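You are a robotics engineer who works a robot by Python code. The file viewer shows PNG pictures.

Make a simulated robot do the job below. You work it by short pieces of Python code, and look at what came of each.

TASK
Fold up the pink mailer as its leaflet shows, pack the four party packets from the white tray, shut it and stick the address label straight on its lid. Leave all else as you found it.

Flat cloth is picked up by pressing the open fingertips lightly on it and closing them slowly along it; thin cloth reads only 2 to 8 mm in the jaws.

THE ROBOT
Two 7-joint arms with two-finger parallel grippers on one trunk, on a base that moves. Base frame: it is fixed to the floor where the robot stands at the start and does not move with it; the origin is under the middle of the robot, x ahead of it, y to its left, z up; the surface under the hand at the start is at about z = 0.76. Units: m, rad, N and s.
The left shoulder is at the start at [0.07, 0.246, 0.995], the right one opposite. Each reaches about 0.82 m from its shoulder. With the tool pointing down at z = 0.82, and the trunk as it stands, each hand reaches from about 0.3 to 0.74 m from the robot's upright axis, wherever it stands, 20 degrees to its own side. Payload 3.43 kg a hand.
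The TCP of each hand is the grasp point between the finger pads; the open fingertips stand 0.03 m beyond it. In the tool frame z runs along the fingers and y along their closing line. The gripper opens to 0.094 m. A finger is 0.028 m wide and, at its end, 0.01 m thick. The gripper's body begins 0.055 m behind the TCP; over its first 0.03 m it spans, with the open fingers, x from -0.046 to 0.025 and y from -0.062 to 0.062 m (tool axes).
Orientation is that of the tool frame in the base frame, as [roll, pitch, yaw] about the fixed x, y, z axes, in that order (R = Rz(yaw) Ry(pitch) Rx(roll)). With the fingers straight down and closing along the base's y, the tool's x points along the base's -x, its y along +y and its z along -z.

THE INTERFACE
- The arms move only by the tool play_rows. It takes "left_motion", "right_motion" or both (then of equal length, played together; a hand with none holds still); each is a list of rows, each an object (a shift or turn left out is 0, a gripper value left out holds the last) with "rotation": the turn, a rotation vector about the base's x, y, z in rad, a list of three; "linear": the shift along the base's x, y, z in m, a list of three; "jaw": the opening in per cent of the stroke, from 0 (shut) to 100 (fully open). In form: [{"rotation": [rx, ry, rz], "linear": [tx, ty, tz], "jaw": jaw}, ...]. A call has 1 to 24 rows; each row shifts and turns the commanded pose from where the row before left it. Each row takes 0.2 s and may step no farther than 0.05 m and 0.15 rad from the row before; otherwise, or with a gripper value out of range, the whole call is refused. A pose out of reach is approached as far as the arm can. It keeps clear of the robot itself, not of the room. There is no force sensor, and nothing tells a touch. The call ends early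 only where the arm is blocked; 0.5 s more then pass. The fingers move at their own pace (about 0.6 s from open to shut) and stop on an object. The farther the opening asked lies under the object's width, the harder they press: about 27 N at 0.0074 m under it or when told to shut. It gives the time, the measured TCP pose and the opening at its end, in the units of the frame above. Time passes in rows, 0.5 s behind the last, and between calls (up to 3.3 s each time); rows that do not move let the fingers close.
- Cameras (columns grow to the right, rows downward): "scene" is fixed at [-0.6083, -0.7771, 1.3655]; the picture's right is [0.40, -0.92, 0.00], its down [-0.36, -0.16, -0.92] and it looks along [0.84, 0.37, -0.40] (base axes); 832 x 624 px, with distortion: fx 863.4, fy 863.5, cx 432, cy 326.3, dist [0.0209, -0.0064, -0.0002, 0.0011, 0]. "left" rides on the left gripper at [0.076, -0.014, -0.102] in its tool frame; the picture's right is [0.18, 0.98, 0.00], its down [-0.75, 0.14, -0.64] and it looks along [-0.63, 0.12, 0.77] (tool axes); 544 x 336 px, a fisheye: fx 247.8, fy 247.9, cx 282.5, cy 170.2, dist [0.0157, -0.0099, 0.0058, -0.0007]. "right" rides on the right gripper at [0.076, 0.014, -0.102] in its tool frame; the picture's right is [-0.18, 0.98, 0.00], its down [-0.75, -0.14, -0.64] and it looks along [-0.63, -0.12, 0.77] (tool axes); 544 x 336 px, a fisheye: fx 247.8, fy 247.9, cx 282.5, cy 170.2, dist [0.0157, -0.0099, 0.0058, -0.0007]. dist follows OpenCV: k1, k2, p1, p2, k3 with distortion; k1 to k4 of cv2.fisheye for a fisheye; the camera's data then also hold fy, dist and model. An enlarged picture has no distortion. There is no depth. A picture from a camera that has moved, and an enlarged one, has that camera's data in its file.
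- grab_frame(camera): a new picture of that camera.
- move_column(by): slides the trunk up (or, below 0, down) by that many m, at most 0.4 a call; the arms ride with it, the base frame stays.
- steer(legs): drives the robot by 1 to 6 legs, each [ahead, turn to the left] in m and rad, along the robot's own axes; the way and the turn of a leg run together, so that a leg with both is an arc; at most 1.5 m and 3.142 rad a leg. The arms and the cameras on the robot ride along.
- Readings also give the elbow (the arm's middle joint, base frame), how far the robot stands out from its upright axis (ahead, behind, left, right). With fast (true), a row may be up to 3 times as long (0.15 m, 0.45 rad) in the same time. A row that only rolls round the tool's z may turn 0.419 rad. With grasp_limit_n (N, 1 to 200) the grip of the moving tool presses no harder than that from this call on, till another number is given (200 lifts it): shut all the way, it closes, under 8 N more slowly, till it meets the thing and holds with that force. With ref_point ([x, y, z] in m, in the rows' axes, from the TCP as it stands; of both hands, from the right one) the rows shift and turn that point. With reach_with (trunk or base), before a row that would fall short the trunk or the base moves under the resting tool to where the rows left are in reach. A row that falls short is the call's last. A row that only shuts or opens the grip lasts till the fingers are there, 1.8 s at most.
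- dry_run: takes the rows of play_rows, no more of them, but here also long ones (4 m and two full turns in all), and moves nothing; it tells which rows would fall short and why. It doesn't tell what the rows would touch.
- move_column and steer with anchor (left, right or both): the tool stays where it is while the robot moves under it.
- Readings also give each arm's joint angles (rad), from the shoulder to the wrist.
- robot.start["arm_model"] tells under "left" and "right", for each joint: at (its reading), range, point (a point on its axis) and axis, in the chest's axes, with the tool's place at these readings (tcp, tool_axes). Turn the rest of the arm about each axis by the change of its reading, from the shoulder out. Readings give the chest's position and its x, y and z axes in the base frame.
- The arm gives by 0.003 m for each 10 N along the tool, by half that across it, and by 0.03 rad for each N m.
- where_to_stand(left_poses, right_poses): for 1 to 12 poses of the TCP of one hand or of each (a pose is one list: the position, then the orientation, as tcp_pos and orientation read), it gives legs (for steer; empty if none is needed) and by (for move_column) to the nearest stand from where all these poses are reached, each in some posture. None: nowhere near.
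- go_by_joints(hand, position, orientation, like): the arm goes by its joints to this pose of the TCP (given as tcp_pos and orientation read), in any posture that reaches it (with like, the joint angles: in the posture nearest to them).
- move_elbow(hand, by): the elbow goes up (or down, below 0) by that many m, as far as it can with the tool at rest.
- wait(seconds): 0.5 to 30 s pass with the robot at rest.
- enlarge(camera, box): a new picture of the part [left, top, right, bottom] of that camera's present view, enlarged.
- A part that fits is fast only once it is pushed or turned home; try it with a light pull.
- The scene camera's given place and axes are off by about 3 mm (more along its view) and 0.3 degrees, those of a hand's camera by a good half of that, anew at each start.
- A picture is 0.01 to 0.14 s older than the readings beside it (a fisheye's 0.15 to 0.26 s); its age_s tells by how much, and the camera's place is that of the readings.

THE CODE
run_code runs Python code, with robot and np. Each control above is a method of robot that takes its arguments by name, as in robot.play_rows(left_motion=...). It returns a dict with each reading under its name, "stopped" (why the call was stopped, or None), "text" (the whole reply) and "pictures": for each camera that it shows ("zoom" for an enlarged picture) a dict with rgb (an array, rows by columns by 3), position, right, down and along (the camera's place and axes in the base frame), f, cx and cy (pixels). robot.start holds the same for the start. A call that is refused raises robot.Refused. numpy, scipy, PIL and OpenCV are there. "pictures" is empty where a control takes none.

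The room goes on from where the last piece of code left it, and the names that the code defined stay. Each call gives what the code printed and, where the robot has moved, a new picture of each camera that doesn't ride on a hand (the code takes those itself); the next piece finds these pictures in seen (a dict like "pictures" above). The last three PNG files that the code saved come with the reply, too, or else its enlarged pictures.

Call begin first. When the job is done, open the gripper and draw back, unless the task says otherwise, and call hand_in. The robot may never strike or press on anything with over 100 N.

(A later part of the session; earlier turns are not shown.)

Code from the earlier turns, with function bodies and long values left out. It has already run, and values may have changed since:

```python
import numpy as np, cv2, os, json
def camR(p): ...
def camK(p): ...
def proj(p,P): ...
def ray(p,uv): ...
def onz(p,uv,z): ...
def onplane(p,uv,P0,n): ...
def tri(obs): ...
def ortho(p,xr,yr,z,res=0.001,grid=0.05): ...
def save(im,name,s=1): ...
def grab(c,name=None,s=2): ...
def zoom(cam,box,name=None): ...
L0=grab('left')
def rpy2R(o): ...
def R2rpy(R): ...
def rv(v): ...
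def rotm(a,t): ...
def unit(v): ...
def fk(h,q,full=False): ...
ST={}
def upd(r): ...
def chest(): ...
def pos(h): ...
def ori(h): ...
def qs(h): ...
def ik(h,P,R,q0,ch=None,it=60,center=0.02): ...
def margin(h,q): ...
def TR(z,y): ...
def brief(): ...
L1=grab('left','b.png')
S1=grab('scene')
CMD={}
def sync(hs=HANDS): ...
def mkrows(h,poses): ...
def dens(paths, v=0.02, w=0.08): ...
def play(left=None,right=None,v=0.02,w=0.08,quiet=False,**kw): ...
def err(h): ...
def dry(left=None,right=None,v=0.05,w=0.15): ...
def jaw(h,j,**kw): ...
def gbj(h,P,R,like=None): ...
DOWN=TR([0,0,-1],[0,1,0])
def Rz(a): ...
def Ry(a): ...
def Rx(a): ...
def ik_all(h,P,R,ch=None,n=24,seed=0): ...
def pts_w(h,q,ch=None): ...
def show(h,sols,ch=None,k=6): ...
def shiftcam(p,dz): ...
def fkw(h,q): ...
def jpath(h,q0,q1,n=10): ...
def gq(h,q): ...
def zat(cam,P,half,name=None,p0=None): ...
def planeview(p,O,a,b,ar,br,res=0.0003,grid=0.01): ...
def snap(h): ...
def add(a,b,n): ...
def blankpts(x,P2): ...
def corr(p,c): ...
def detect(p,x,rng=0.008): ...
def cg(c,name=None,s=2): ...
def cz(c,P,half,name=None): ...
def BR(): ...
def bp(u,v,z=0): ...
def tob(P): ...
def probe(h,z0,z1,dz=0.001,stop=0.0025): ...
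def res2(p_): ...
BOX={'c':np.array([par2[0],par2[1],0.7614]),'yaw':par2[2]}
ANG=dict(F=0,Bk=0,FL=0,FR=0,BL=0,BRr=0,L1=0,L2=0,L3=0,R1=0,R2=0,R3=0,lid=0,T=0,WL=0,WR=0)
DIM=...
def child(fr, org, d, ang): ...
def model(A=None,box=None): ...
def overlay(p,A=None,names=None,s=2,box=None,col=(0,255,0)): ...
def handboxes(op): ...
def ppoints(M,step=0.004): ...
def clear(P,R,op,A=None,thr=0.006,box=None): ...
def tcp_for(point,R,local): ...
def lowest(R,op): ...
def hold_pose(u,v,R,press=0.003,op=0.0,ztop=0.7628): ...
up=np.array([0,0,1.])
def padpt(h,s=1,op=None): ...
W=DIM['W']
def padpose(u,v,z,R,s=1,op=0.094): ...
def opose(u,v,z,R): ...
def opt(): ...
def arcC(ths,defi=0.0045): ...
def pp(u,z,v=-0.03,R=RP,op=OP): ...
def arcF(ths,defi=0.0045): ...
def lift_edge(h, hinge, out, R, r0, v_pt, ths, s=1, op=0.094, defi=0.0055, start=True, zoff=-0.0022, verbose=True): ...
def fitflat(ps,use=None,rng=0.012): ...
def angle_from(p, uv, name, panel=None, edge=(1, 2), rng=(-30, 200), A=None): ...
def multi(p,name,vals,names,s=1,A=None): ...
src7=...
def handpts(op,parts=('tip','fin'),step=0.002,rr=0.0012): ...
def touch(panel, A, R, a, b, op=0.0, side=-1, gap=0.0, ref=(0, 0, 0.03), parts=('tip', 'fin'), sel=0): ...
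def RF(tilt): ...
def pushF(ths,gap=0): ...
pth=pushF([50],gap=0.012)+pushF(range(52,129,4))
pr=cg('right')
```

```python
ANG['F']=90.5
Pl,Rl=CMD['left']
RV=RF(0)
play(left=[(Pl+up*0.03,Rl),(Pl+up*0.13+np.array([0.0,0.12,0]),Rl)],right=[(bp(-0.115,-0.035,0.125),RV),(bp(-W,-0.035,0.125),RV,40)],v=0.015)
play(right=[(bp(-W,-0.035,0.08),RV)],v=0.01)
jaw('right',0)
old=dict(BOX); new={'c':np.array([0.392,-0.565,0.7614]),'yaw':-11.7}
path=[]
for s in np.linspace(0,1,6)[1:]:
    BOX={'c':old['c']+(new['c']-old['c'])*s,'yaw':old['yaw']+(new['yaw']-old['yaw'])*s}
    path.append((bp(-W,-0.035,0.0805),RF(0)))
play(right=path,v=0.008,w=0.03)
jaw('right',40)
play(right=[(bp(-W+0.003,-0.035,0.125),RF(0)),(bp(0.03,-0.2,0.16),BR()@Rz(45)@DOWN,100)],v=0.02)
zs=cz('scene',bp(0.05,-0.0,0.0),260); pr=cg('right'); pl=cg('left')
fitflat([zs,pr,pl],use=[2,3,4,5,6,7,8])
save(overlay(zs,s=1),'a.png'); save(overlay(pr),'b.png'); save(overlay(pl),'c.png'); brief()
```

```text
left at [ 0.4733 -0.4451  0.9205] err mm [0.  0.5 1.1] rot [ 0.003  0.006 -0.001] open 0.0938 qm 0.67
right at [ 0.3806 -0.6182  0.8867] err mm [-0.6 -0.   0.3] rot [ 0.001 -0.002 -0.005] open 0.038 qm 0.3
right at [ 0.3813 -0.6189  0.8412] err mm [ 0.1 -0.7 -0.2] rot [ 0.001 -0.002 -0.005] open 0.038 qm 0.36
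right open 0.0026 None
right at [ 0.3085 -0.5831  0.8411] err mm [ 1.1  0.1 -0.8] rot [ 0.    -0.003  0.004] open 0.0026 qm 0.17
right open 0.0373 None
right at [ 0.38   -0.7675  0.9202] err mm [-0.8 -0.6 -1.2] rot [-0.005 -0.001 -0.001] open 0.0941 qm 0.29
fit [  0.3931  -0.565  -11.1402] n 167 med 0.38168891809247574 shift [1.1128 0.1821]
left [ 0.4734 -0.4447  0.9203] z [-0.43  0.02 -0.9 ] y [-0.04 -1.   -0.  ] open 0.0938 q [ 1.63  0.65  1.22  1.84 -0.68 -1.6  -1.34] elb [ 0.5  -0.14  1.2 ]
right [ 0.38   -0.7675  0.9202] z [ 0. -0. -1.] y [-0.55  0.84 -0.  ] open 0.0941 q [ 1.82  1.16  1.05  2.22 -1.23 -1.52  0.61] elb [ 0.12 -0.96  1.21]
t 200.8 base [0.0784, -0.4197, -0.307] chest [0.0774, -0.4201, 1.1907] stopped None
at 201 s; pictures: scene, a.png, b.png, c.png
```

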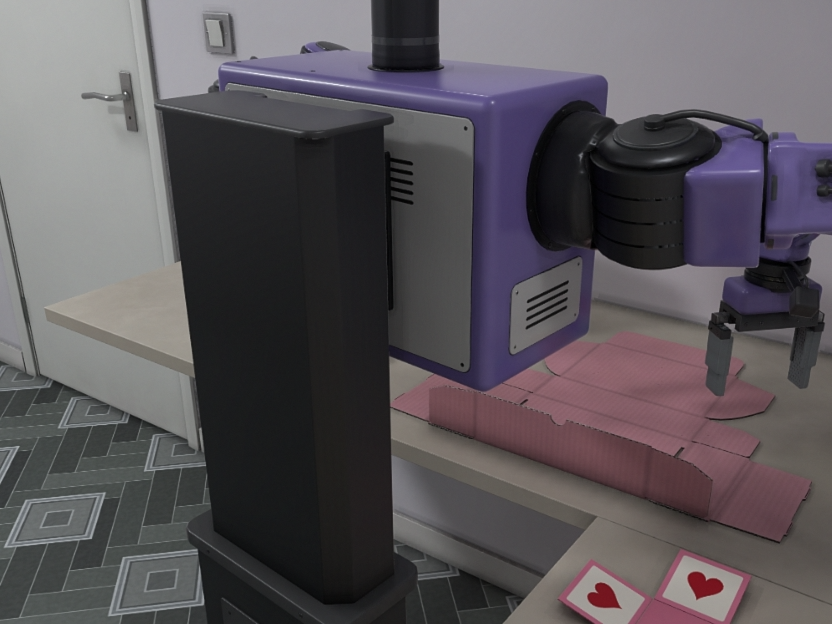

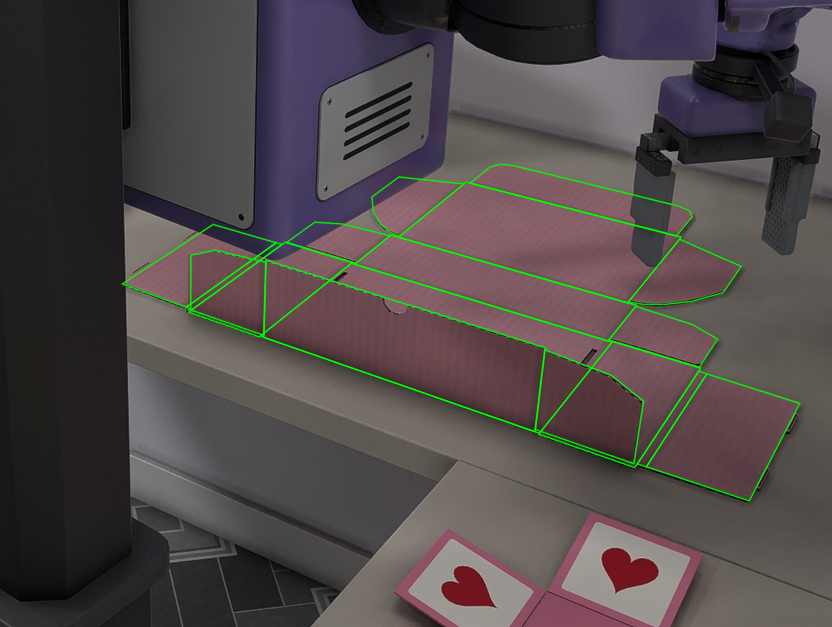

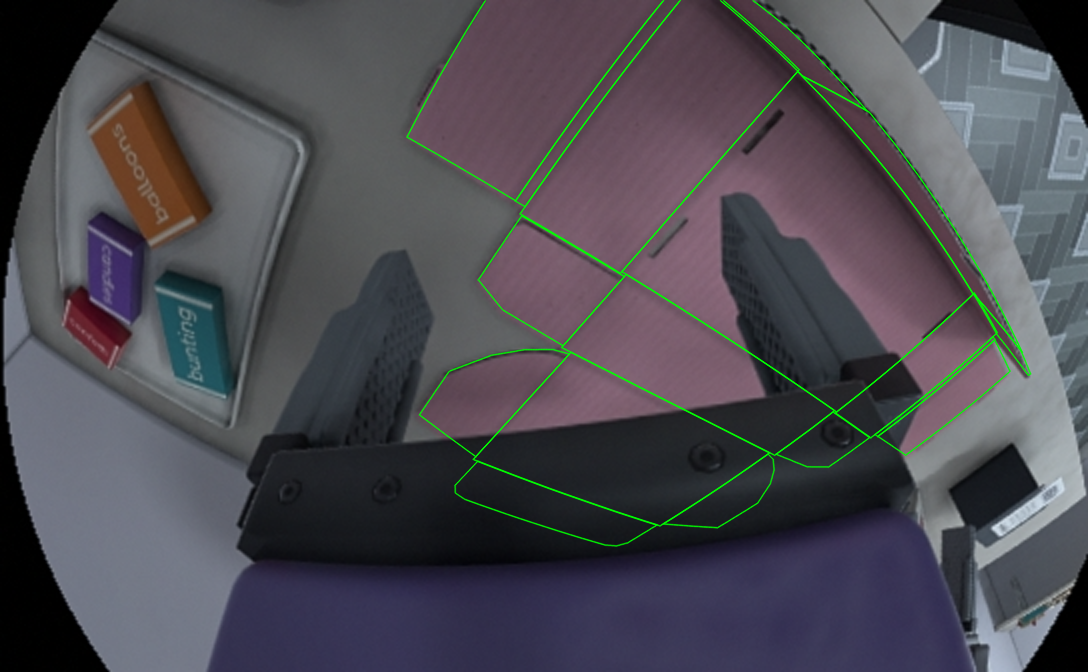

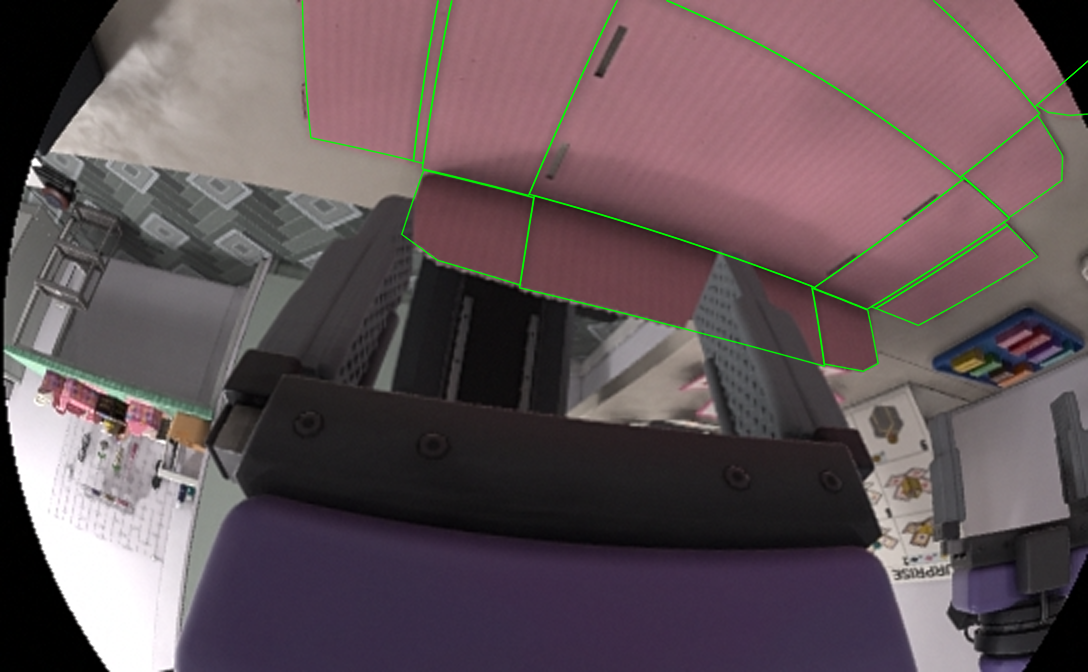

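```python
def pinch(panel,A,a,b,psi,xs=1,bs=1):
    # TCP at panel coords (a,b); tool points toward the panel's crease, turned by psi toward -bs*Bv; camera (+x) on the xs*bs*Bv side
    O,Aa,Bv,N=model(A)[panel][0]; p=np.radians(psi); Bv2=Bv*bs
    z=-Aa*np.cos(p)-Bv2*np.sin(p); x=xs*(Bv2*np.cos(p)-Aa*np.sin(p))
    return (O+Aa*a+Bv*b,np.c_[x,np.cross(z,x),z])
def simq(h,poses,q0=None,ch=None,verbose=True):
    q=qs(h) if q0 is None else q0; out=[]
    for p in poses:
        q,e=ik(h,p[0],p[1],q,ch); out.append((q,e))
    return out
for psi in (25,35):
    As=[dict(Bk=t,BRr=float(np.interp(t,[0,40,90],[50,40,-5]))) for t in range(0,140,15)]
    ps=[pinch('BRr',A,0.058,0.046,psi) for A in As]
    s=[q for q in ik_all('right',*ps[0],n=30)]; show('right',s,k=3)
    for A,p in zip(As,ps):
        s=ik_all('right',*p,n=16); s=[q for q in s if q[5]<0] or s
        print(psi,A,tob(p[0]).round(3),clear(*p,0.0028,A,thr=0.012),(s[0].round(2),round(margin('right',s[0]),2)) if s else None)
```

```text
[ 1.13  0.63  1.52  1.05  1.64  1.75 -0.57] m 1.02 elb [ 0.24 -0.89  1.08]
   [ 1.12  0.64  1.54  1.05  1.62  1.76 -0.57] m 1.02 elb [ 0.24 -0.88  1.08]
   [ 1.26  0.62  1.29  1.05  1.85  1.66 -0.59] m 1.01 elb [ 0.25 -0.89  1.11]
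25 {'Bk': 0, 'BRr': 50.0} [ 0.125 -0.157  0.044] ['BRr:tip:-0.0'] (array([ 1.15,  0.63,  1.49,  1.05, -0.41, -1.74, -2.65]), np.float64(0.36))
25 {'Bk': 15, 'BRr': 46.25} [ 0.113 -0.16   0.052] ['BRr:fin:-0.0'] (array([ 1.84,  0.14, -0.01,  1.36,  1.  , -1.24,  2.47]), np.float64(0.54))
25 {'Bk': 30, 'BRr': 42.5} [ 0.099 -0.162  0.057] ['BRr:tip:-0.0'] (array([ 1.93,  0.24,  0.01,  1.58,  1.07, -1.  ,  2.  ]), np.float64(0.64))
25 {'Bk': 45, 'BRr': 35.5} [ 0.088 -0.167  0.056] ['BRr:fin:-0.0'] (array([ 1.87,  0.69,  0.32,  1.67,  0.58, -0.74,  1.81]), np.float64(0.84))
25 {'Bk': 60, 'BRr': 22.0} [ 0.083 -0.173  0.051] ['BRr:fin:-0.0'] (array([ 1.81,  0.55,  0.16,  1.57,  1.07, -1.07,  1.29]), np.float64(0.95))
25 {'Bk': 75, 'BRr': 8.5} [ 0.083 -0.177  0.047] ['BRr:tip:-0.0'] (array([ 1.18,  1.01,  1.21,  1.43,  0.04, -1.13,  1.59]), np.float64(1.08))
25 {'Bk': 90, 'BRr': -5.0} [ 0.084 -0.177  0.046] ['BRr:fin:-0.0'] (array([ 1.21,  0.94,  1.16,  1.33,  0.11, -1.29,  1.31]), np.float64(1.19))
25 {'Bk': 105, 'BRr': -5.0} [ 0.072 -0.177  0.046] ['BRr:fin:-0.0'] (array([ 1.68,  0.68,  0.31,  1.47,  0.91, -1.2 ,  0.51]), np.float64(1.04))
25 {'Bk': 120, 'BRr': -5.0} [ 0.06  -0.177  0.042] ['BRr:fin:-0.0', 'R1:tip:12.0'] (array([ 1.64,  0.83,  0.42,  1.56,  0.83, -1.06,  0.17]), np.float64(0.95))
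25 {'Bk': 135, 'BRr': -5.0} [ 0.05  -0.177  0.036] ['BRr:fin:-0.0', 'R1:tip:6.9', 'R3:body:4.6', 'table:body:7.1'] (array([ 1.53,  0.96,  0.54,  1.6 ,  0.8 , -0.99, -0.16]), np.float64(0.91))
   [ 1.33  0.41  1.03  0.79  1.97  1.91 -0.84] m 0.76 elb [ 0.29 -0.84  1.11]
   [ 1.25  0.44  1.22  0.79  1.78  1.96 -0.82] m 0.76 elb [ 0.28 -0.85  1.1 ]
   [ 1.16  0.46  1.44  0.79  1.55  2.04 -0.81] m 0.76 elb [ 0.28 -0.85  1.08]
35 {'Bk': 0, 'BRr': 50.0} [ 0.125 -0.157  0.044] ['BRr:tip:-0.0'] (array([ 1.15,  0.47,  1.48,  0.79, -0.24, -2.06, -2.57]), np.float64(0.43))
35 {'Bk': 15, 'BRr': 46.25} [ 0.113 -0.16   0.052] ['BRr:fin:-0.0'] (array([ 1.76,  0.03, -0.09,  1.2 ,  1.06, -1.49,  2.64]), np.float64(0.37))
35 {'Bk': 30, 'BRr': 42.5} [ 0.099 -0.162  0.057] ['BRr:tip:-0.0'] (array([ 1.9 ,  0.15, -0.  ,  1.47,  0.95, -1.14,  2.22]), np.float64(0.56))
35 {'Bk': 45, 'BRr': 35.5} [ 0.088 -0.167  0.056] ['BRr:fin:-0.0'] (array([ 1.94,  0.32,  0.06,  1.61,  0.93, -0.94,  1.78]), np.float64(0.72))
35 {'Bk': 60, 'BRr': 22.0} [ 0.083 -0.173  0.051] ['BRr:fin:-0.0'] (array([ 1.66,  0.87,  0.65,  1.58,  0.08, -0.88,  1.9 ]), np.float64(0.94))
35 {'Bk': 75, 'BRr': 8.5} [ 0.083 -0.177  0.047] ['BRr:tip:-0.0'] (array([ 1.31,  1.01,  1.11,  1.5 , -0.16, -1.04,  1.74]), np.float64(1.01))
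35 {'Bk': 90, 'BRr': -5.0} [ 0.084 -0.177  0.046] ['BRr:fin:-0.0'] (array([ 1.25,  0.99,  1.19,  1.46, -0.18, -1.13,  1.44]), np.float64(1.06))
35 {'Bk': 105, 'BRr': -5.0} [ 0.072 -0.177  0.046] ['BRr:fin:-0.0'] (array([ 1.78,  0.74,  0.32,  1.61,  0.7 , -0.9 ,  0.5 ]), np.float64(0.9))
35 {'Bk': 120, 'BRr': -5.0} [ 0.06  -0.177  0.042] ['BRr:fin:-0.0', 'R1:tip:9.2', 'table:tip:11.9'] (array([ 1.83,  0.65,  0.14,  1.72,  1.18, -0.92, -0.12]), np.float64(0.8))
35 {'Bk': 135, 'BRr': -5.0} [ 0.05  -0.177  0.036] ['BRr:fin:-0.0', 'R1:tip:4.7', 'R3:body:11.8', 'table:tip:7.3'] (array([ 1.27,  1.2 ,  0.98,  1.76,  0.32, -0.61, -0.04]), np.float64(0.75))
at 201 s; pictures: none, as the robot has not moved
```

```python
for al,psi in ((50,25),(40,25),(65,25),(40,15),(30,25)):
    p=pinch('BRr',dict(Bk=0,BRr=al),0.058,0.046,psi)
    s=[q for q in ik_all('right',*p,n=120) if q[5]<0 and q[6]>0]
    print(al,psi,clear(*p,0.03,dict(Bk=0,BRr=al),thr=0.012)); show('right',s,k=2)
print('leaflet')
print(tri([(S1,(405,350)),(L1,(383/2,57/2)),(L0,(305/2,92/2))]))
print(tri([(S1,(476,179)),(L1,(216/2,257/2)),(L0,(80/2,425/2))]))
```

```text
50 25 ['table:tip:3.6']
   [ 1.62 -0.18 -0.42  1.05  1.54 -1.77  2.85] m 0.16 elb [ 0.36 -0.73  1.18]
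   [ 1.63 -0.17 -0.4   1.05  1.52 -1.76  2.85] m 0.16 elb [ 0.36 -0.73  1.18]
40 25 ['table:tip:-2.7']
   [ 1.53 -0.04 -0.32  0.9   1.57 -1.9   2.87] m 0.14 elb [ 0.34 -0.76  1.15]
   [ 1.53 -0.04 -0.33  0.9   1.58 -1.91  2.87] m 0.14 elb [ 0.34 -0.76  1.15]
65 25 []
   [ 1.74 -0.31 -0.41  1.2   1.34 -1.54  2.92] m 0.08 elb [ 0.36 -0.69  1.21]
   [ 1.74 -0.33 -0.43  1.2   1.37 -1.56  2.92] m 0.08 elb [ 0.36 -0.68  1.21]
40 15 ['table:tip:-2.3']
   [ 1.63 -0.04 -0.31  1.12  1.59 -1.69  2.64] m 0.36 elb [ 0.35 -0.76  1.18]
   [ 1.64 -0.03 -0.29  1.12  1.56 -1.67  2.64] m 0.36 elb [ 0.35 -0.76  1.18]
30 25 ['table:tip:-8.8']
   [ 1.37  0.08 -0.2   0.66  1.64 -2.1   2.97] m 0.04 elb [ 0.32 -0.79  1.11]
   [ 1.37  0.08 -0.2   0.66  1.64 -2.1   2.97] m 0.04 elb [ 0.32 -0.79  1.11]
leaflet
(array([ 0.5557, -0.2209,  0.7678]), [array([-0.8,  0.4]), array([-0.5, -0.5]), array([-0. ,  1.3])])
(array([ 0.6837, -0.2915,  1.0276]), [array([-0.7,  2.7]), array([-0.3, -0.3]), array([-1.1,  3.4])])
at 201 s; pictures: none, as the robot has not moved
```

```python
def press(h,u,v,R,op,depth=0.006,ztop=0.7628):
    P=hold_pose(u,v,R,press=0,op=op,ztop=ztop)
    play(**{h:[(P+up*0.012,R,op/0.094*100),(P-up*depth,R)]},v=0.006,quiet=True)
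    print(h,'press err',np.round((pos(h)-CMD[h][0])*1000,1),'z vs nominal',round((pos(h)[2]-P[2])*1000,1)); return P
RLh=BR()@Ry(5)@Rz(-180)@DOWN
Ph=hold_pose(0.115,0.04,RLh,press=0,op=0.094)
RE=BR()@Rx(2.5)@DOWN
print(RE)
Pe=tcp_for(bp(0.112,-0.203,0.008),RE,[0,-0.047,0.03])
dry(left=[(Ph+up*0.1,RLh),(Ph,RLh)],right=[(Pe+up*0.1,RE),(Pe,RE)])
play(left=[(Ph+up*0.1,RLh),(Ph+up*0.02,RLh)],right=[(Pe+up*0.1,RE),(Pe,RE)],v=0.02)
press('left',0.115,0.04,RLh,0.094)
pr=cg('right'); save(overlay(pr),'a.png')
ok=lift_edge('right',bp(0.112,-DIM['ev'],0),-BR()[:,1],RE,DIM['el'],None,[3,6,9,12,15,18,21,25],s=-1,defi=0.005)
save(overlay(cz('scene',bp(0.11,-0.16,0.02),100),dict(BRr=23),s=1),'b.png'); save(overlay(cg('right'),dict(BRr=23)),'c.png')
```

```text
[[-0.9812  0.193   0.0084]
 [ 0.1932  0.9802  0.0428]
 [ 0.      0.0436 -0.999 ]]
every row is in reach
left at [ 0.5158 -0.5485  0.8152] err mm [-0.5  0.   1.3] rot [ 0.001  0.003 -0.001] open 0.0938 qm 0.65
right at [ 0.472  -0.7408  0.8014] err mm [-0.6  0.3 -0. ] rot [-0.001 -0.002  0.003] open 0.0941 qm 0.8
left press err [-0.5 -0.3  6.4] z vs nominal 0.4
 push 0.0765 [ 0.0793 -0.0014] 0.0941
 push 0.0745 [ 0.0752 -0.0018] 0.0941
 push 0.0725 [ 0.075  -0.0018] 0.0941
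 push 0.0705 [ 0.0749 -0.0006] 0.0941
 th 3 [0.0742 0.0012] radial err 4.3
 th 6 [0.074  0.0044] radial err 4.2
 th 9 [0.0745 0.0089] radial err 5.3
 th 12 [0.0729 0.0131] radial err 4.3
 th 15 [0.072  0.0162] radial err 4.0
 th 18 [0.071  0.0211] radial err 4.4
 th 21 [0.0693 0.0251] radial err 4.1
 th 25 [0.0676 0.0299] radial err 4.4
at 216 s; pictures: scene, a.png, b.png, c.png
```

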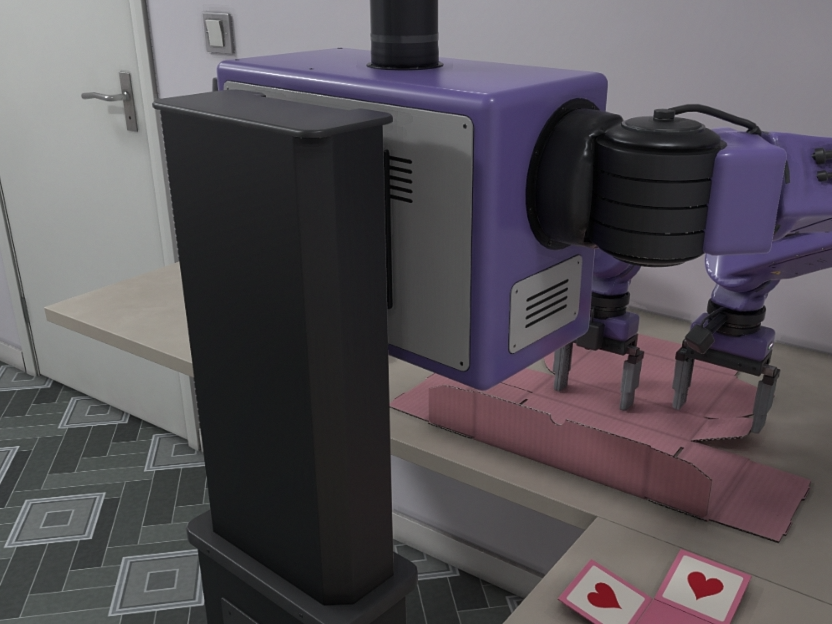

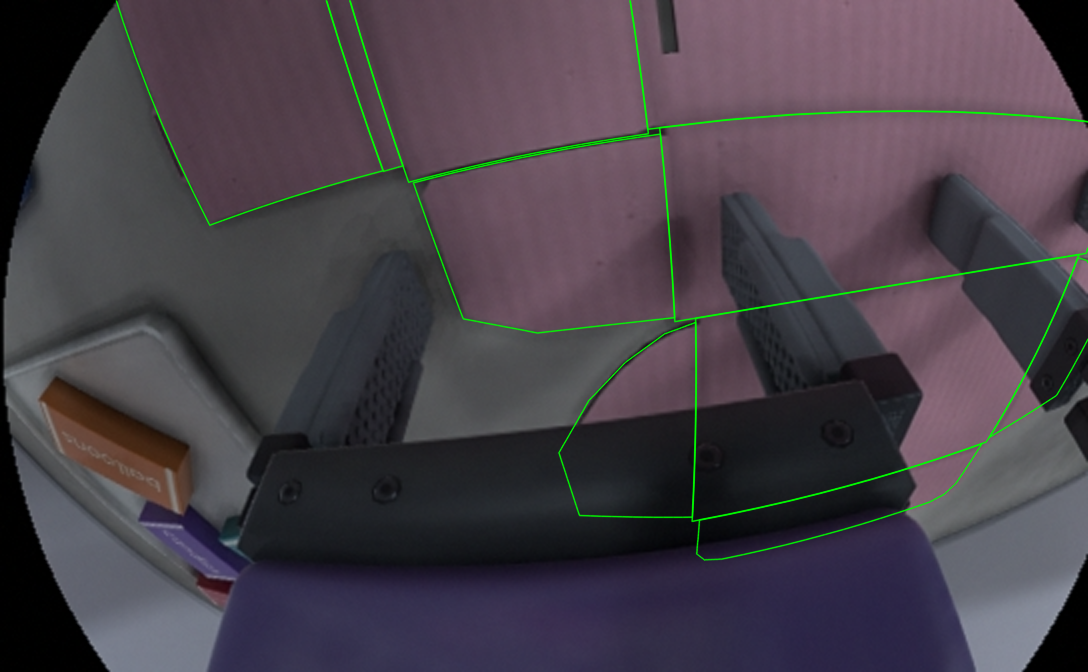

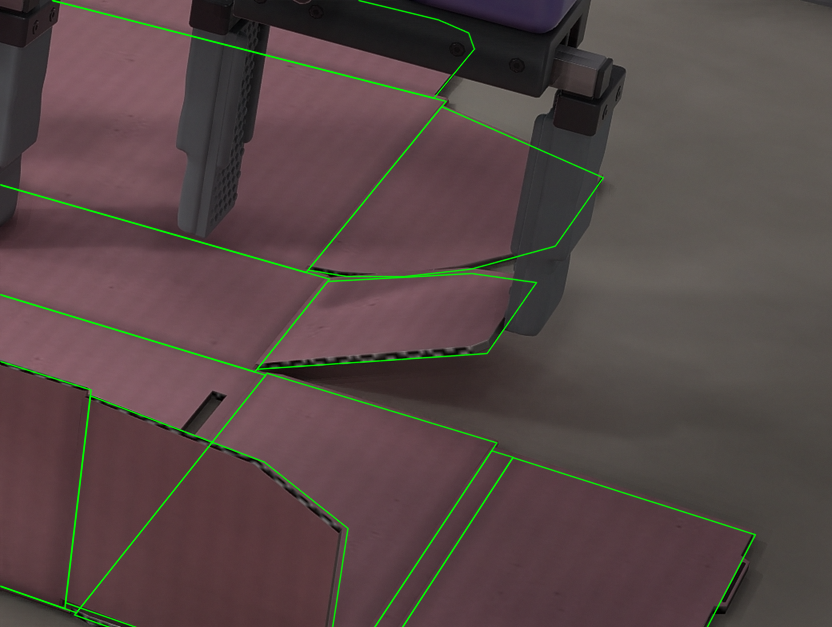

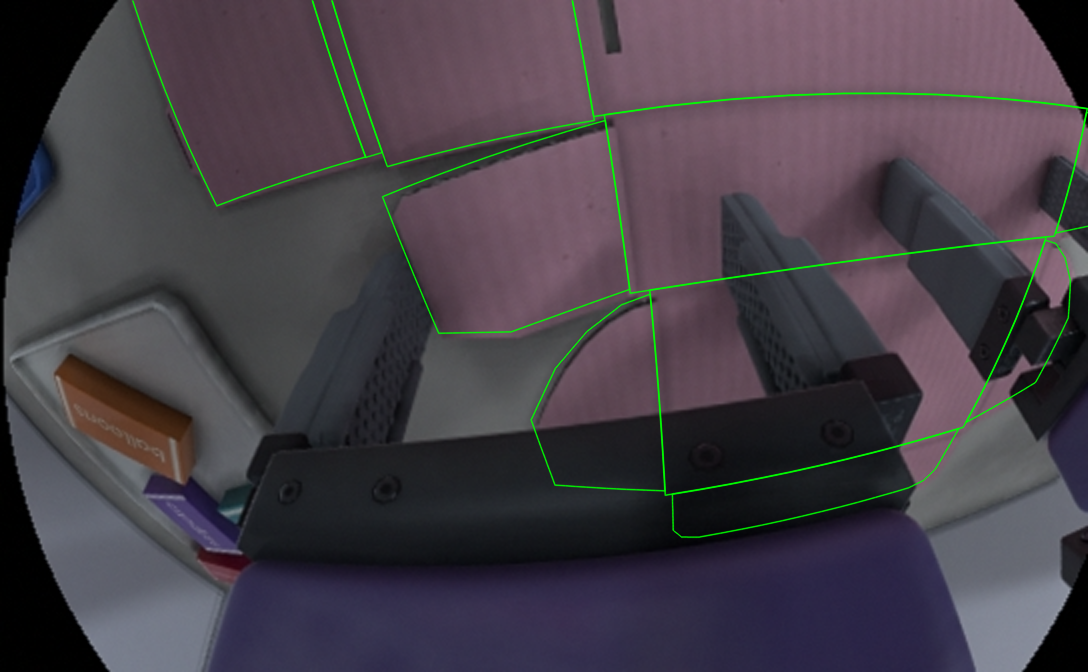

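```python
hg=bp(0.112,-DIM['ev'],0); outv=-BR()[:,1]
for th,df in [(30,0.0052),(35,0.0054),(40,0.0056),(45,0.0058),(50,0.006),(56,0.0065)]:
    if not lift_edge('right',hg,outv,RE,DIM['el'],None,[th],s=-1,defi=df,start=False): break
Pc,Rc=CMD['right']; z0=tob(Pc+Rc@np.array([0,-0.047,0.03]))[2]; print(z0,tob(Pc))
for op,z in [(0.082,0.059),(0.070,0.062),(0.056,0.064),(0.04,0.063),(0.024,0.060),(0.016,0.058)]:
    play(right=[(Pc+up*(z-z0),Rc,op/0.094*100)],quiet=True); print(op,ST['right_opening'],tob(padpt('right',-1)))
save(multi(cz('scene',bp(0.11,-0.14,0.03),80),'BRr',[70,80,90,100],['BRr']),'a.png')
play(right=[(None,None,60),(None,None,100),(CMD['right'][0]+outv*0.02,Rc),(CMD['right'][0]+outv*0.02+up*0.06,Rc)],v=0.01)
save(multi(cz('scene',bp(0.11,-0.14,0.03),80),'BRr',[40,50,60,70],['BRr']),'b.png'); save(overlay(cg('right'),dict(BRr=52)),'c.png')
```

```text
th 30 [0.0651 0.0338] radial err 4.0
 th 35 [0.062  0.0399] radial err 4.7
 th 40 [0.0586 0.0465] radial err 6.0
 th 45 [0.0544 0.0516] radial err 6.4
 th 50 [0.0486 0.0554] radial err 5.4
 th 56 [0.0428 0.0609] radial err 6.6
0.055189194059119484 [ 0.112  -0.1131  0.0872]
0.082 0.0833 [ 0.1116 -0.1564  0.0637]
0.07 0.071 [ 0.1107 -0.1484  0.0673]
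0.056 0.0571 [ 0.1114 -0.1415  0.0705]
0.04 0.041 [ 0.1115 -0.1325  0.073 ]
0.024 0.0244 [ 0.1116 -0.1228  0.0743]
0.016 0.0155 [ 0.1104 -0.1162  0.0739]
right at [ 0.4776 -0.7166  0.911 ] err mm [ 0.3  0.7 -0.4] rot [-0.001  0.     0.001] open 0.094 qm 0.64
at 230 s; pictures: scene, a.png, b.png, c.png
```

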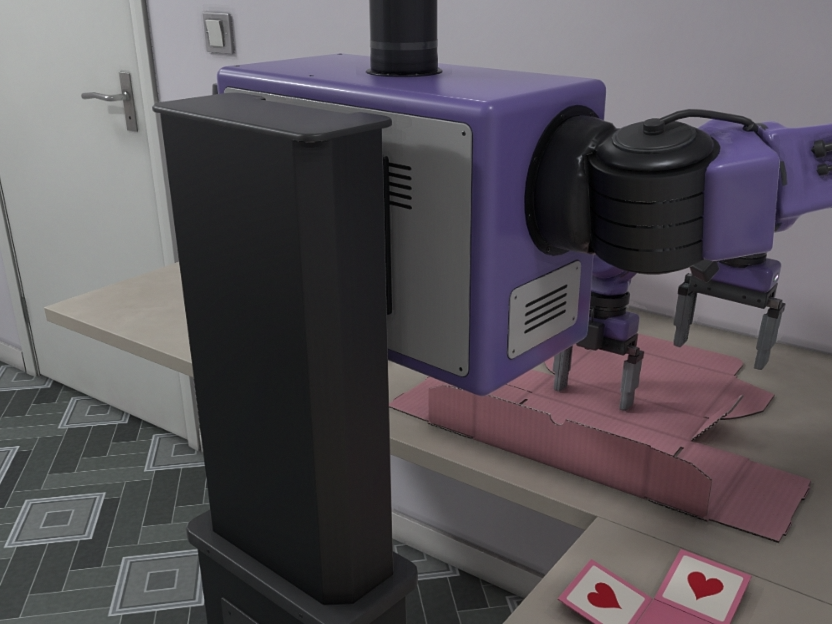

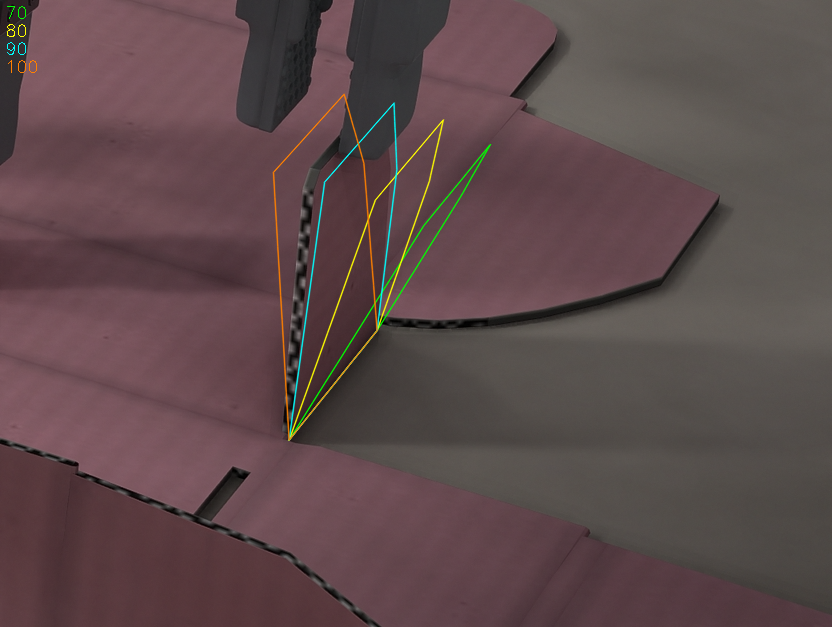

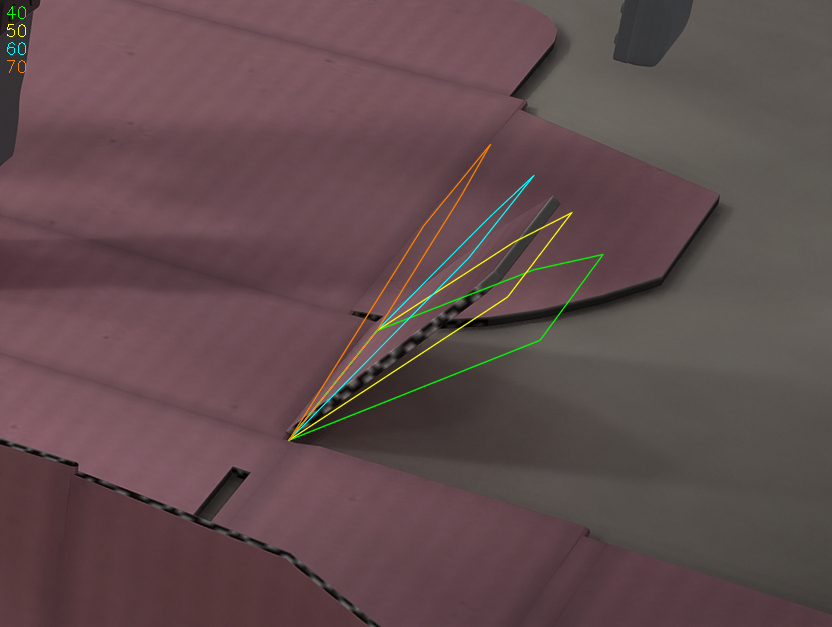

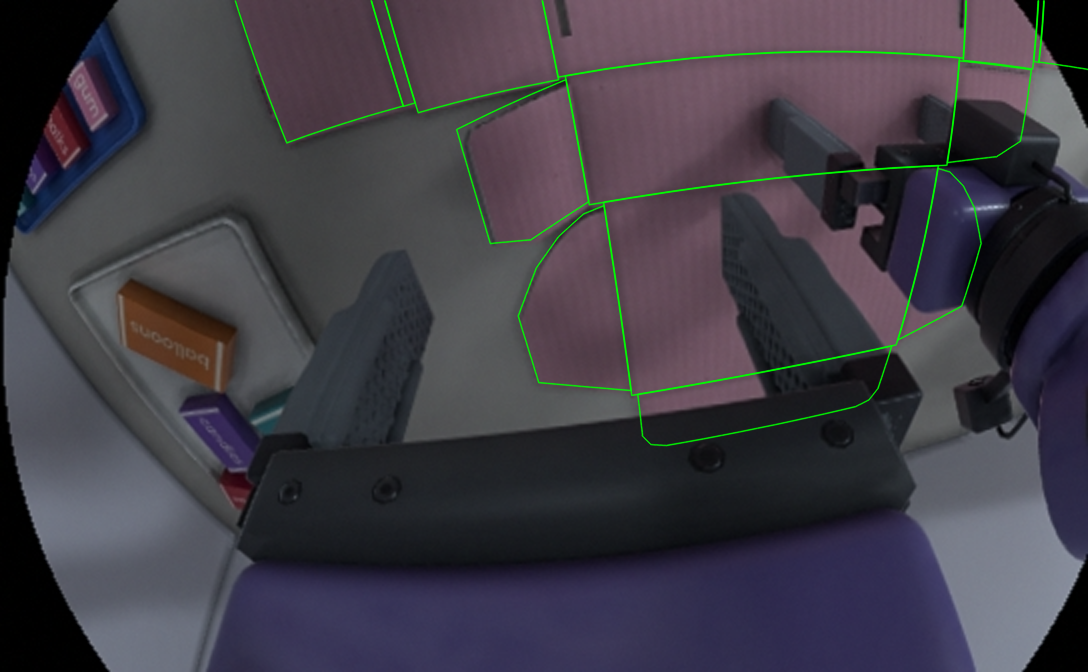

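```python
ANG['BRr']=54
Pl,Rl=CMD['left']
RLh=BR()@Rx(-20)@Rz(-90)@DOWN
Ph=hold_pose(-0.012,0.08,RLh,press=0,op=0.07)
play(left=[(Pl+up*0.03,Rl),(Pl+up*0.10,Rl),(Ph+up*0.1,RLh,74)],v=0.02,w=0.12)
zs=cz('scene',bp(0.05,-0.0,0.0),260); pr=cg('right'); pl=cg('left')
fitflat([zs,pr,pl],use=[2,3,4,6,7,8])
RLh=BR()@Rx(-20)@Rz(-90)@DOWN
Ph=hold_pose(-0.012,0.08,RLh,press=0,op=0.07); print(clear(Ph,RLh,0.07,dict(Bk=90),thr=0.02))
play(left=[(Ph+up*0.03,RLh)],v=0.02); press('left',-0.012,0.08,RLh,0.07,depth=0.005)
pg=pinch('BRr',dict(Bk=0),0.060,0.043,15); pre=(pg[0]-pg[1][:,2]*0.075,pg[1])
s=[q for q in ik_all('right',*pre,n=100) if q[5]<0 and q[6]>0]; show('right',s,k=4)
qpre=s[0]; jpath('right',qs('right'),qpre); print(qs('right'))
```

```text
left at [ 0.3995 -0.4748  0.8974] err mm [ 0.7 -0.6  1.6] rot [-0.003  0.006  0.001] open 0.07 qm 0.18
fit [  0.3936  -0.5634 -11.1439] n 161 med 0.24455114855612534 shift [0.1439 1.6997]
['base:tip:0.0', 'F:fin:14.6', 'FL:fin:14.6', 'table:tip:2.8']
left at [ 0.399  -0.4733  0.8263] err mm [-0.3 -0.8  0.5] rot [-0.001  0.006 -0.   ] open 0.07 qm 0.31
left press err [-0.4  0.   5.2] z vs nominal 0.2
   [ 1.88 -0.12 -0.39  1.29  1.44 -1.6   2.73] m 0.27 elb [ 0.35 -0.74  1.25]
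   [ 1.88 -0.12 -0.38  1.29  1.42 -1.6   2.73] m 0.27 elb [ 0.35 -0.74  1.25]
   [ 1.89 -0.1  -0.36  1.29  1.39 -1.58  2.73] m 0.27 elb [ 0.34 -0.74  1.25]
   [ 1.93  0.03 -0.19  1.29  1.15 -1.47  2.77] m 0.23 elb [ 0.33 -0.77  1.26]
0.0 [ 0.477 -0.716  0.911] [ 0.01  0.04 -1.  ] elb [ 0.23 -0.91  1.22]
0.1 [ 0.431 -0.705  0.875] [-0.25  0.09 -0.96] elb [ 0.25 -0.9   1.22]
0.2 [ 0.39  -0.701  0.853] [-0.46  0.15 -0.88] elb [ 0.26 -0.89  1.23]
0.3 [ 0.359 -0.7    0.841] [-0.61  0.22 -0.77] elb [ 0.28 -0.87  1.23]
0.4 [ 0.341 -0.702  0.835] [-0.69  0.3  -0.66] elb [ 0.29 -0.85  1.23]
0.5 [ 0.336 -0.708  0.832] [-0.7   0.39 -0.59] elb [ 0.31 -0.83  1.23]
0.6 [ 0.345 -0.717  0.831] [-0.67  0.49 -0.57] elb [ 0.32 -0.82  1.24]
0.7 [ 0.366 -0.73   0.831] [-0.58  0.56 -0.59] elb [ 0.33 -0.8   1.24]
0.8 [ 0.399 -0.747  0.835] [-0.46  0.61 -0.64] elb [ 0.34 -0.78  1.24]
0.9 [ 0.443 -0.766  0.847] [-0.32  0.62 -0.72] elb [ 0.34 -0.76  1.25]
1.0 [ 0.494 -0.784  0.869] [-0.14  0.61 -0.78] elb [ 0.35 -0.74  1.25]
[ 1.777  0.766  1.077  1.871 -1.11  -1.372  1.323]
at 238 s; pictures: scene, 325_zoom.png
```

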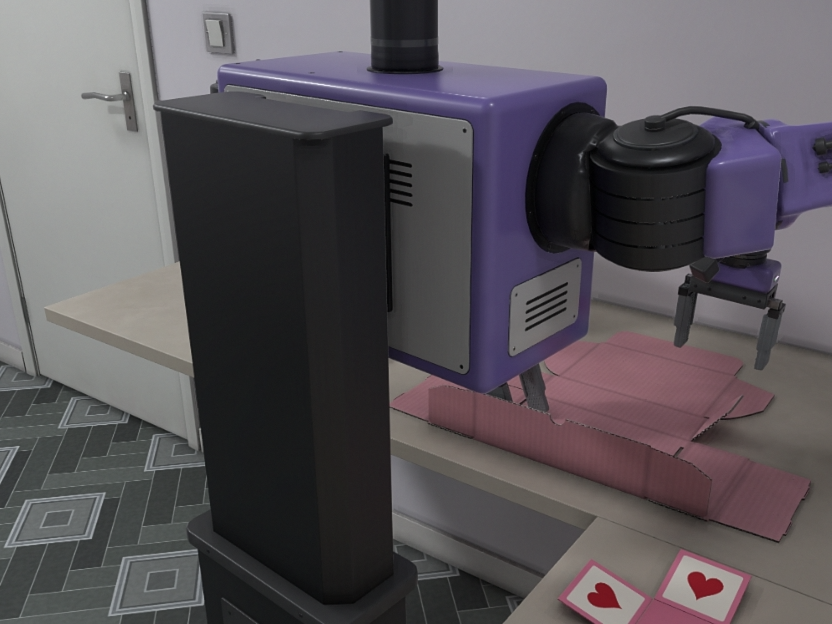

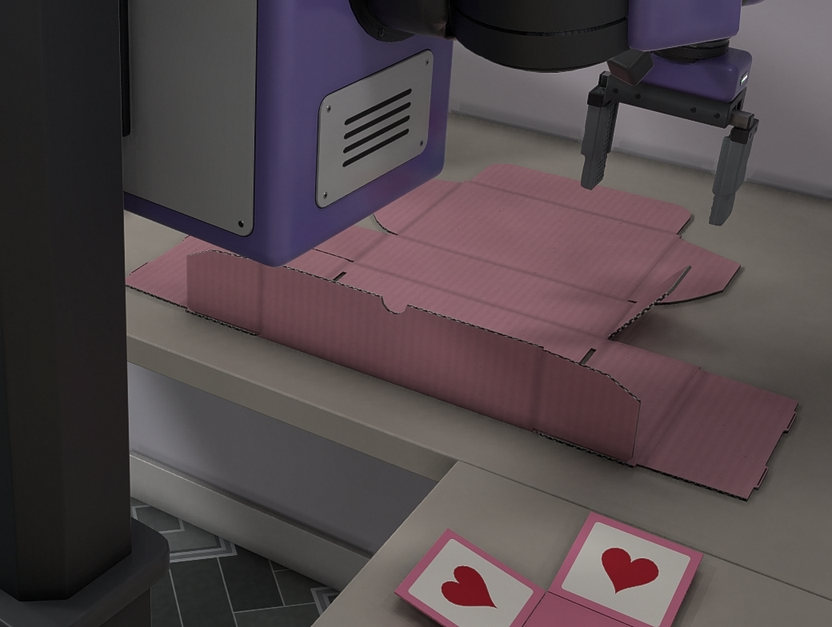

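```python
src8=r'''
def plan_via(h,qT,n=5,lift=0.06,mid=None):
    q0=qs(h); qT=np.array(qT,float); P0=pos(h); PT,RT=fkw(h,qT); out=[]
    for s in np.linspace(0,1,n+1)[1:]:
        ql=q0+(qT-q0)*s; _,R=fkw(h,ql); P=P0+(PT-P0)*s+(np.array([0,0,lift]) if mid is None else np.array(mid))*np.sin(np.pi*s)
        q,e=ik(h,P,R,ql); out.append((P,R,q)); print(round(s,2),P.round(3),R[:,2].round(2),q.round(2),round(e,4),clear(P,R,ST[h+'_opening'],thr=0.025))
    return out
def run_via(h,pl):
    for P,R,q in pl:
        r=upd(robot.go_by_joints(hand=h,position=[float(x) for x in P],orientation=[float(x) for x in R2rpy(R)],like=[float(x) for x in q]))
        CMD[h]=(np.array(P),R)
        if r['stopped']: print(r['text']); sync([h]); return False
    err(h); print(qs(h)); return True
'''
open('h8.py','w').write(src8); exec(src8)
jaw('right',26)
pl_=plan_via('right',qpre,n=5,lift=0.04)
run_via('right',pl_)
ps=[pg]+[pinch('BRr',dict(Bk=t,BRr=float(np.interp(t,[0,20,90],[54,54,10]))),0.060,0.043,15) for t in range(10,91,10)]
dry(right=ps)
save(overlay(cg('right')),'a.png')
```

```text
right open 0.0243 None
0.2 [ 0.481 -0.731  0.926] [-0.46  0.15 -0.88] [ 1.86  0.47  0.85  1.4  -0.3  -1.75  1.55] 0.0 []
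0.4 [ 0.484 -0.745  0.932] [-0.69  0.3  -0.66] [ 1.79  0.22  0.56  1.01  0.39 -2.16  2.08] 0.0001 []
0.6 [ 0.488 -0.758  0.923] [-0.67  0.49 -0.57] [ 1.73  0.15  0.31  0.84  0.84 -2.31  2.67] 0.0 []
0.8 [ 0.491 -0.771  0.9  ] [-0.46  0.61 -0.64] [ 1.81  0.09 -0.01  0.99  1.03 -1.97  2.84] 0.0001 []
1.0 [ 0.494 -0.785  0.868] [-0.14  0.61 -0.78] [ 1.88 -0.12 -0.39  1.29  1.44 -1.6   2.73] 0.0001 []
right at [ 0.494  -0.7859  0.8678] err mm [-0.5 -1.3 -0.4] rot [ 0.003 -0.004  0.001] open 0.0243 qm 0.26
[ 1.918 -0.077 -0.323  1.309  1.344 -1.56   2.738]
every row is in reach
at 247 s; pictures: scene, a.png
```

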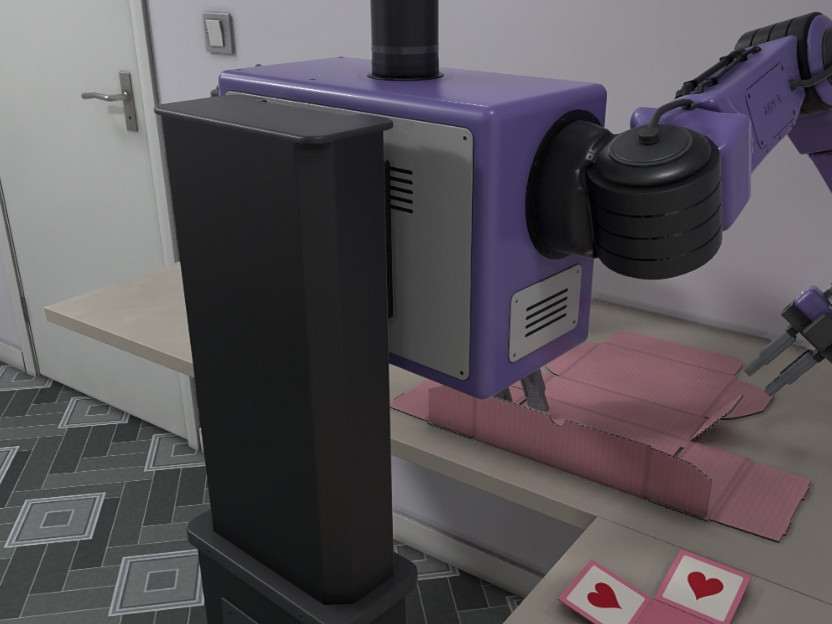

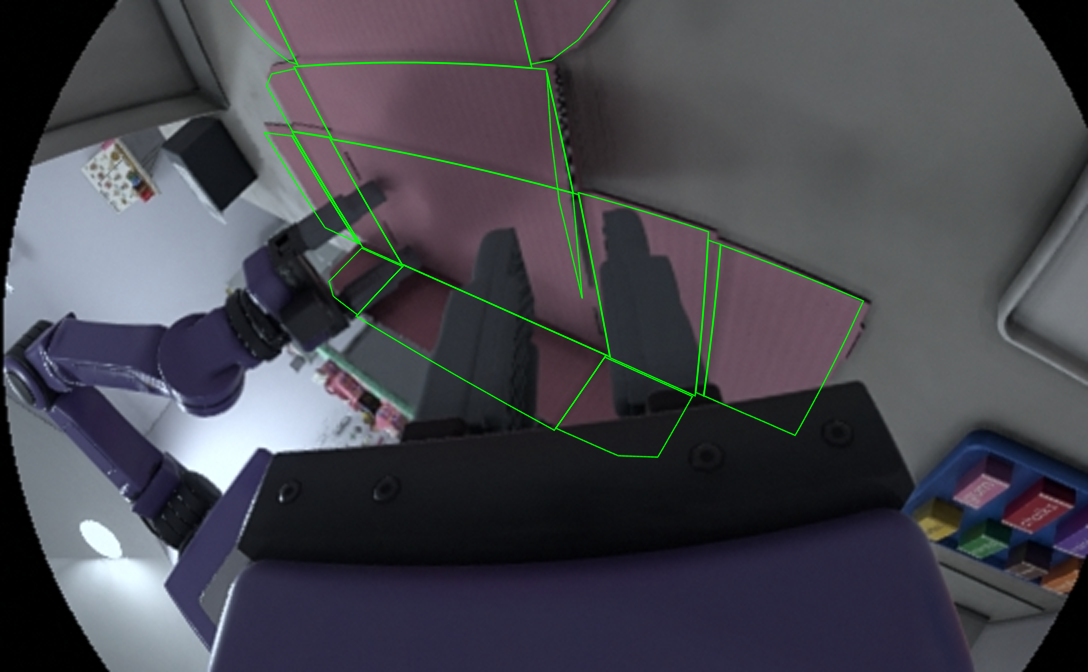

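```python
upd(robot.wait(seconds=0.5))
zs=cz('scene',bp(0.08,-0.15,0.0),130); pr=cg('right'); pl=cg('left')
save(overlay(zs,s=1),'a.png'); save(overlay(pr),'b.png'); save(overlay(pl),'c.png')
Pz=pos('right')+ori('right')@np.array([0,0,0.03])
def drawhand(im,p,h,s=1,parts=('tip','fin','body')):
    for nm,x,y,z in handboxes(ST[h+'_opening']):
        if nm not in parts: continue
        C=np.array([[a,b,c] for a in x for b in y for c in z])@ori(h).T+pos(h); uv=(proj(p,C)+0.5)*s-0.5
        for i in range(8):
            for k in (1,2,4):
                if not i&k: cv2.line(im,tuple((uv[i]*8).astype(int)),tuple((uv[i|k]*8).astype(int)),(255,255,0),1,cv2.LINE_AA,3)
    return im
save(drawhand(overlay(zs,s=1),zs,'right'),'a.png'); save(drawhand(overlay(pr),pr,'right',2,('tip',)),'b.png')
```

```text
at 247 s; pictures: scene, c.png, a.png, b.png
```

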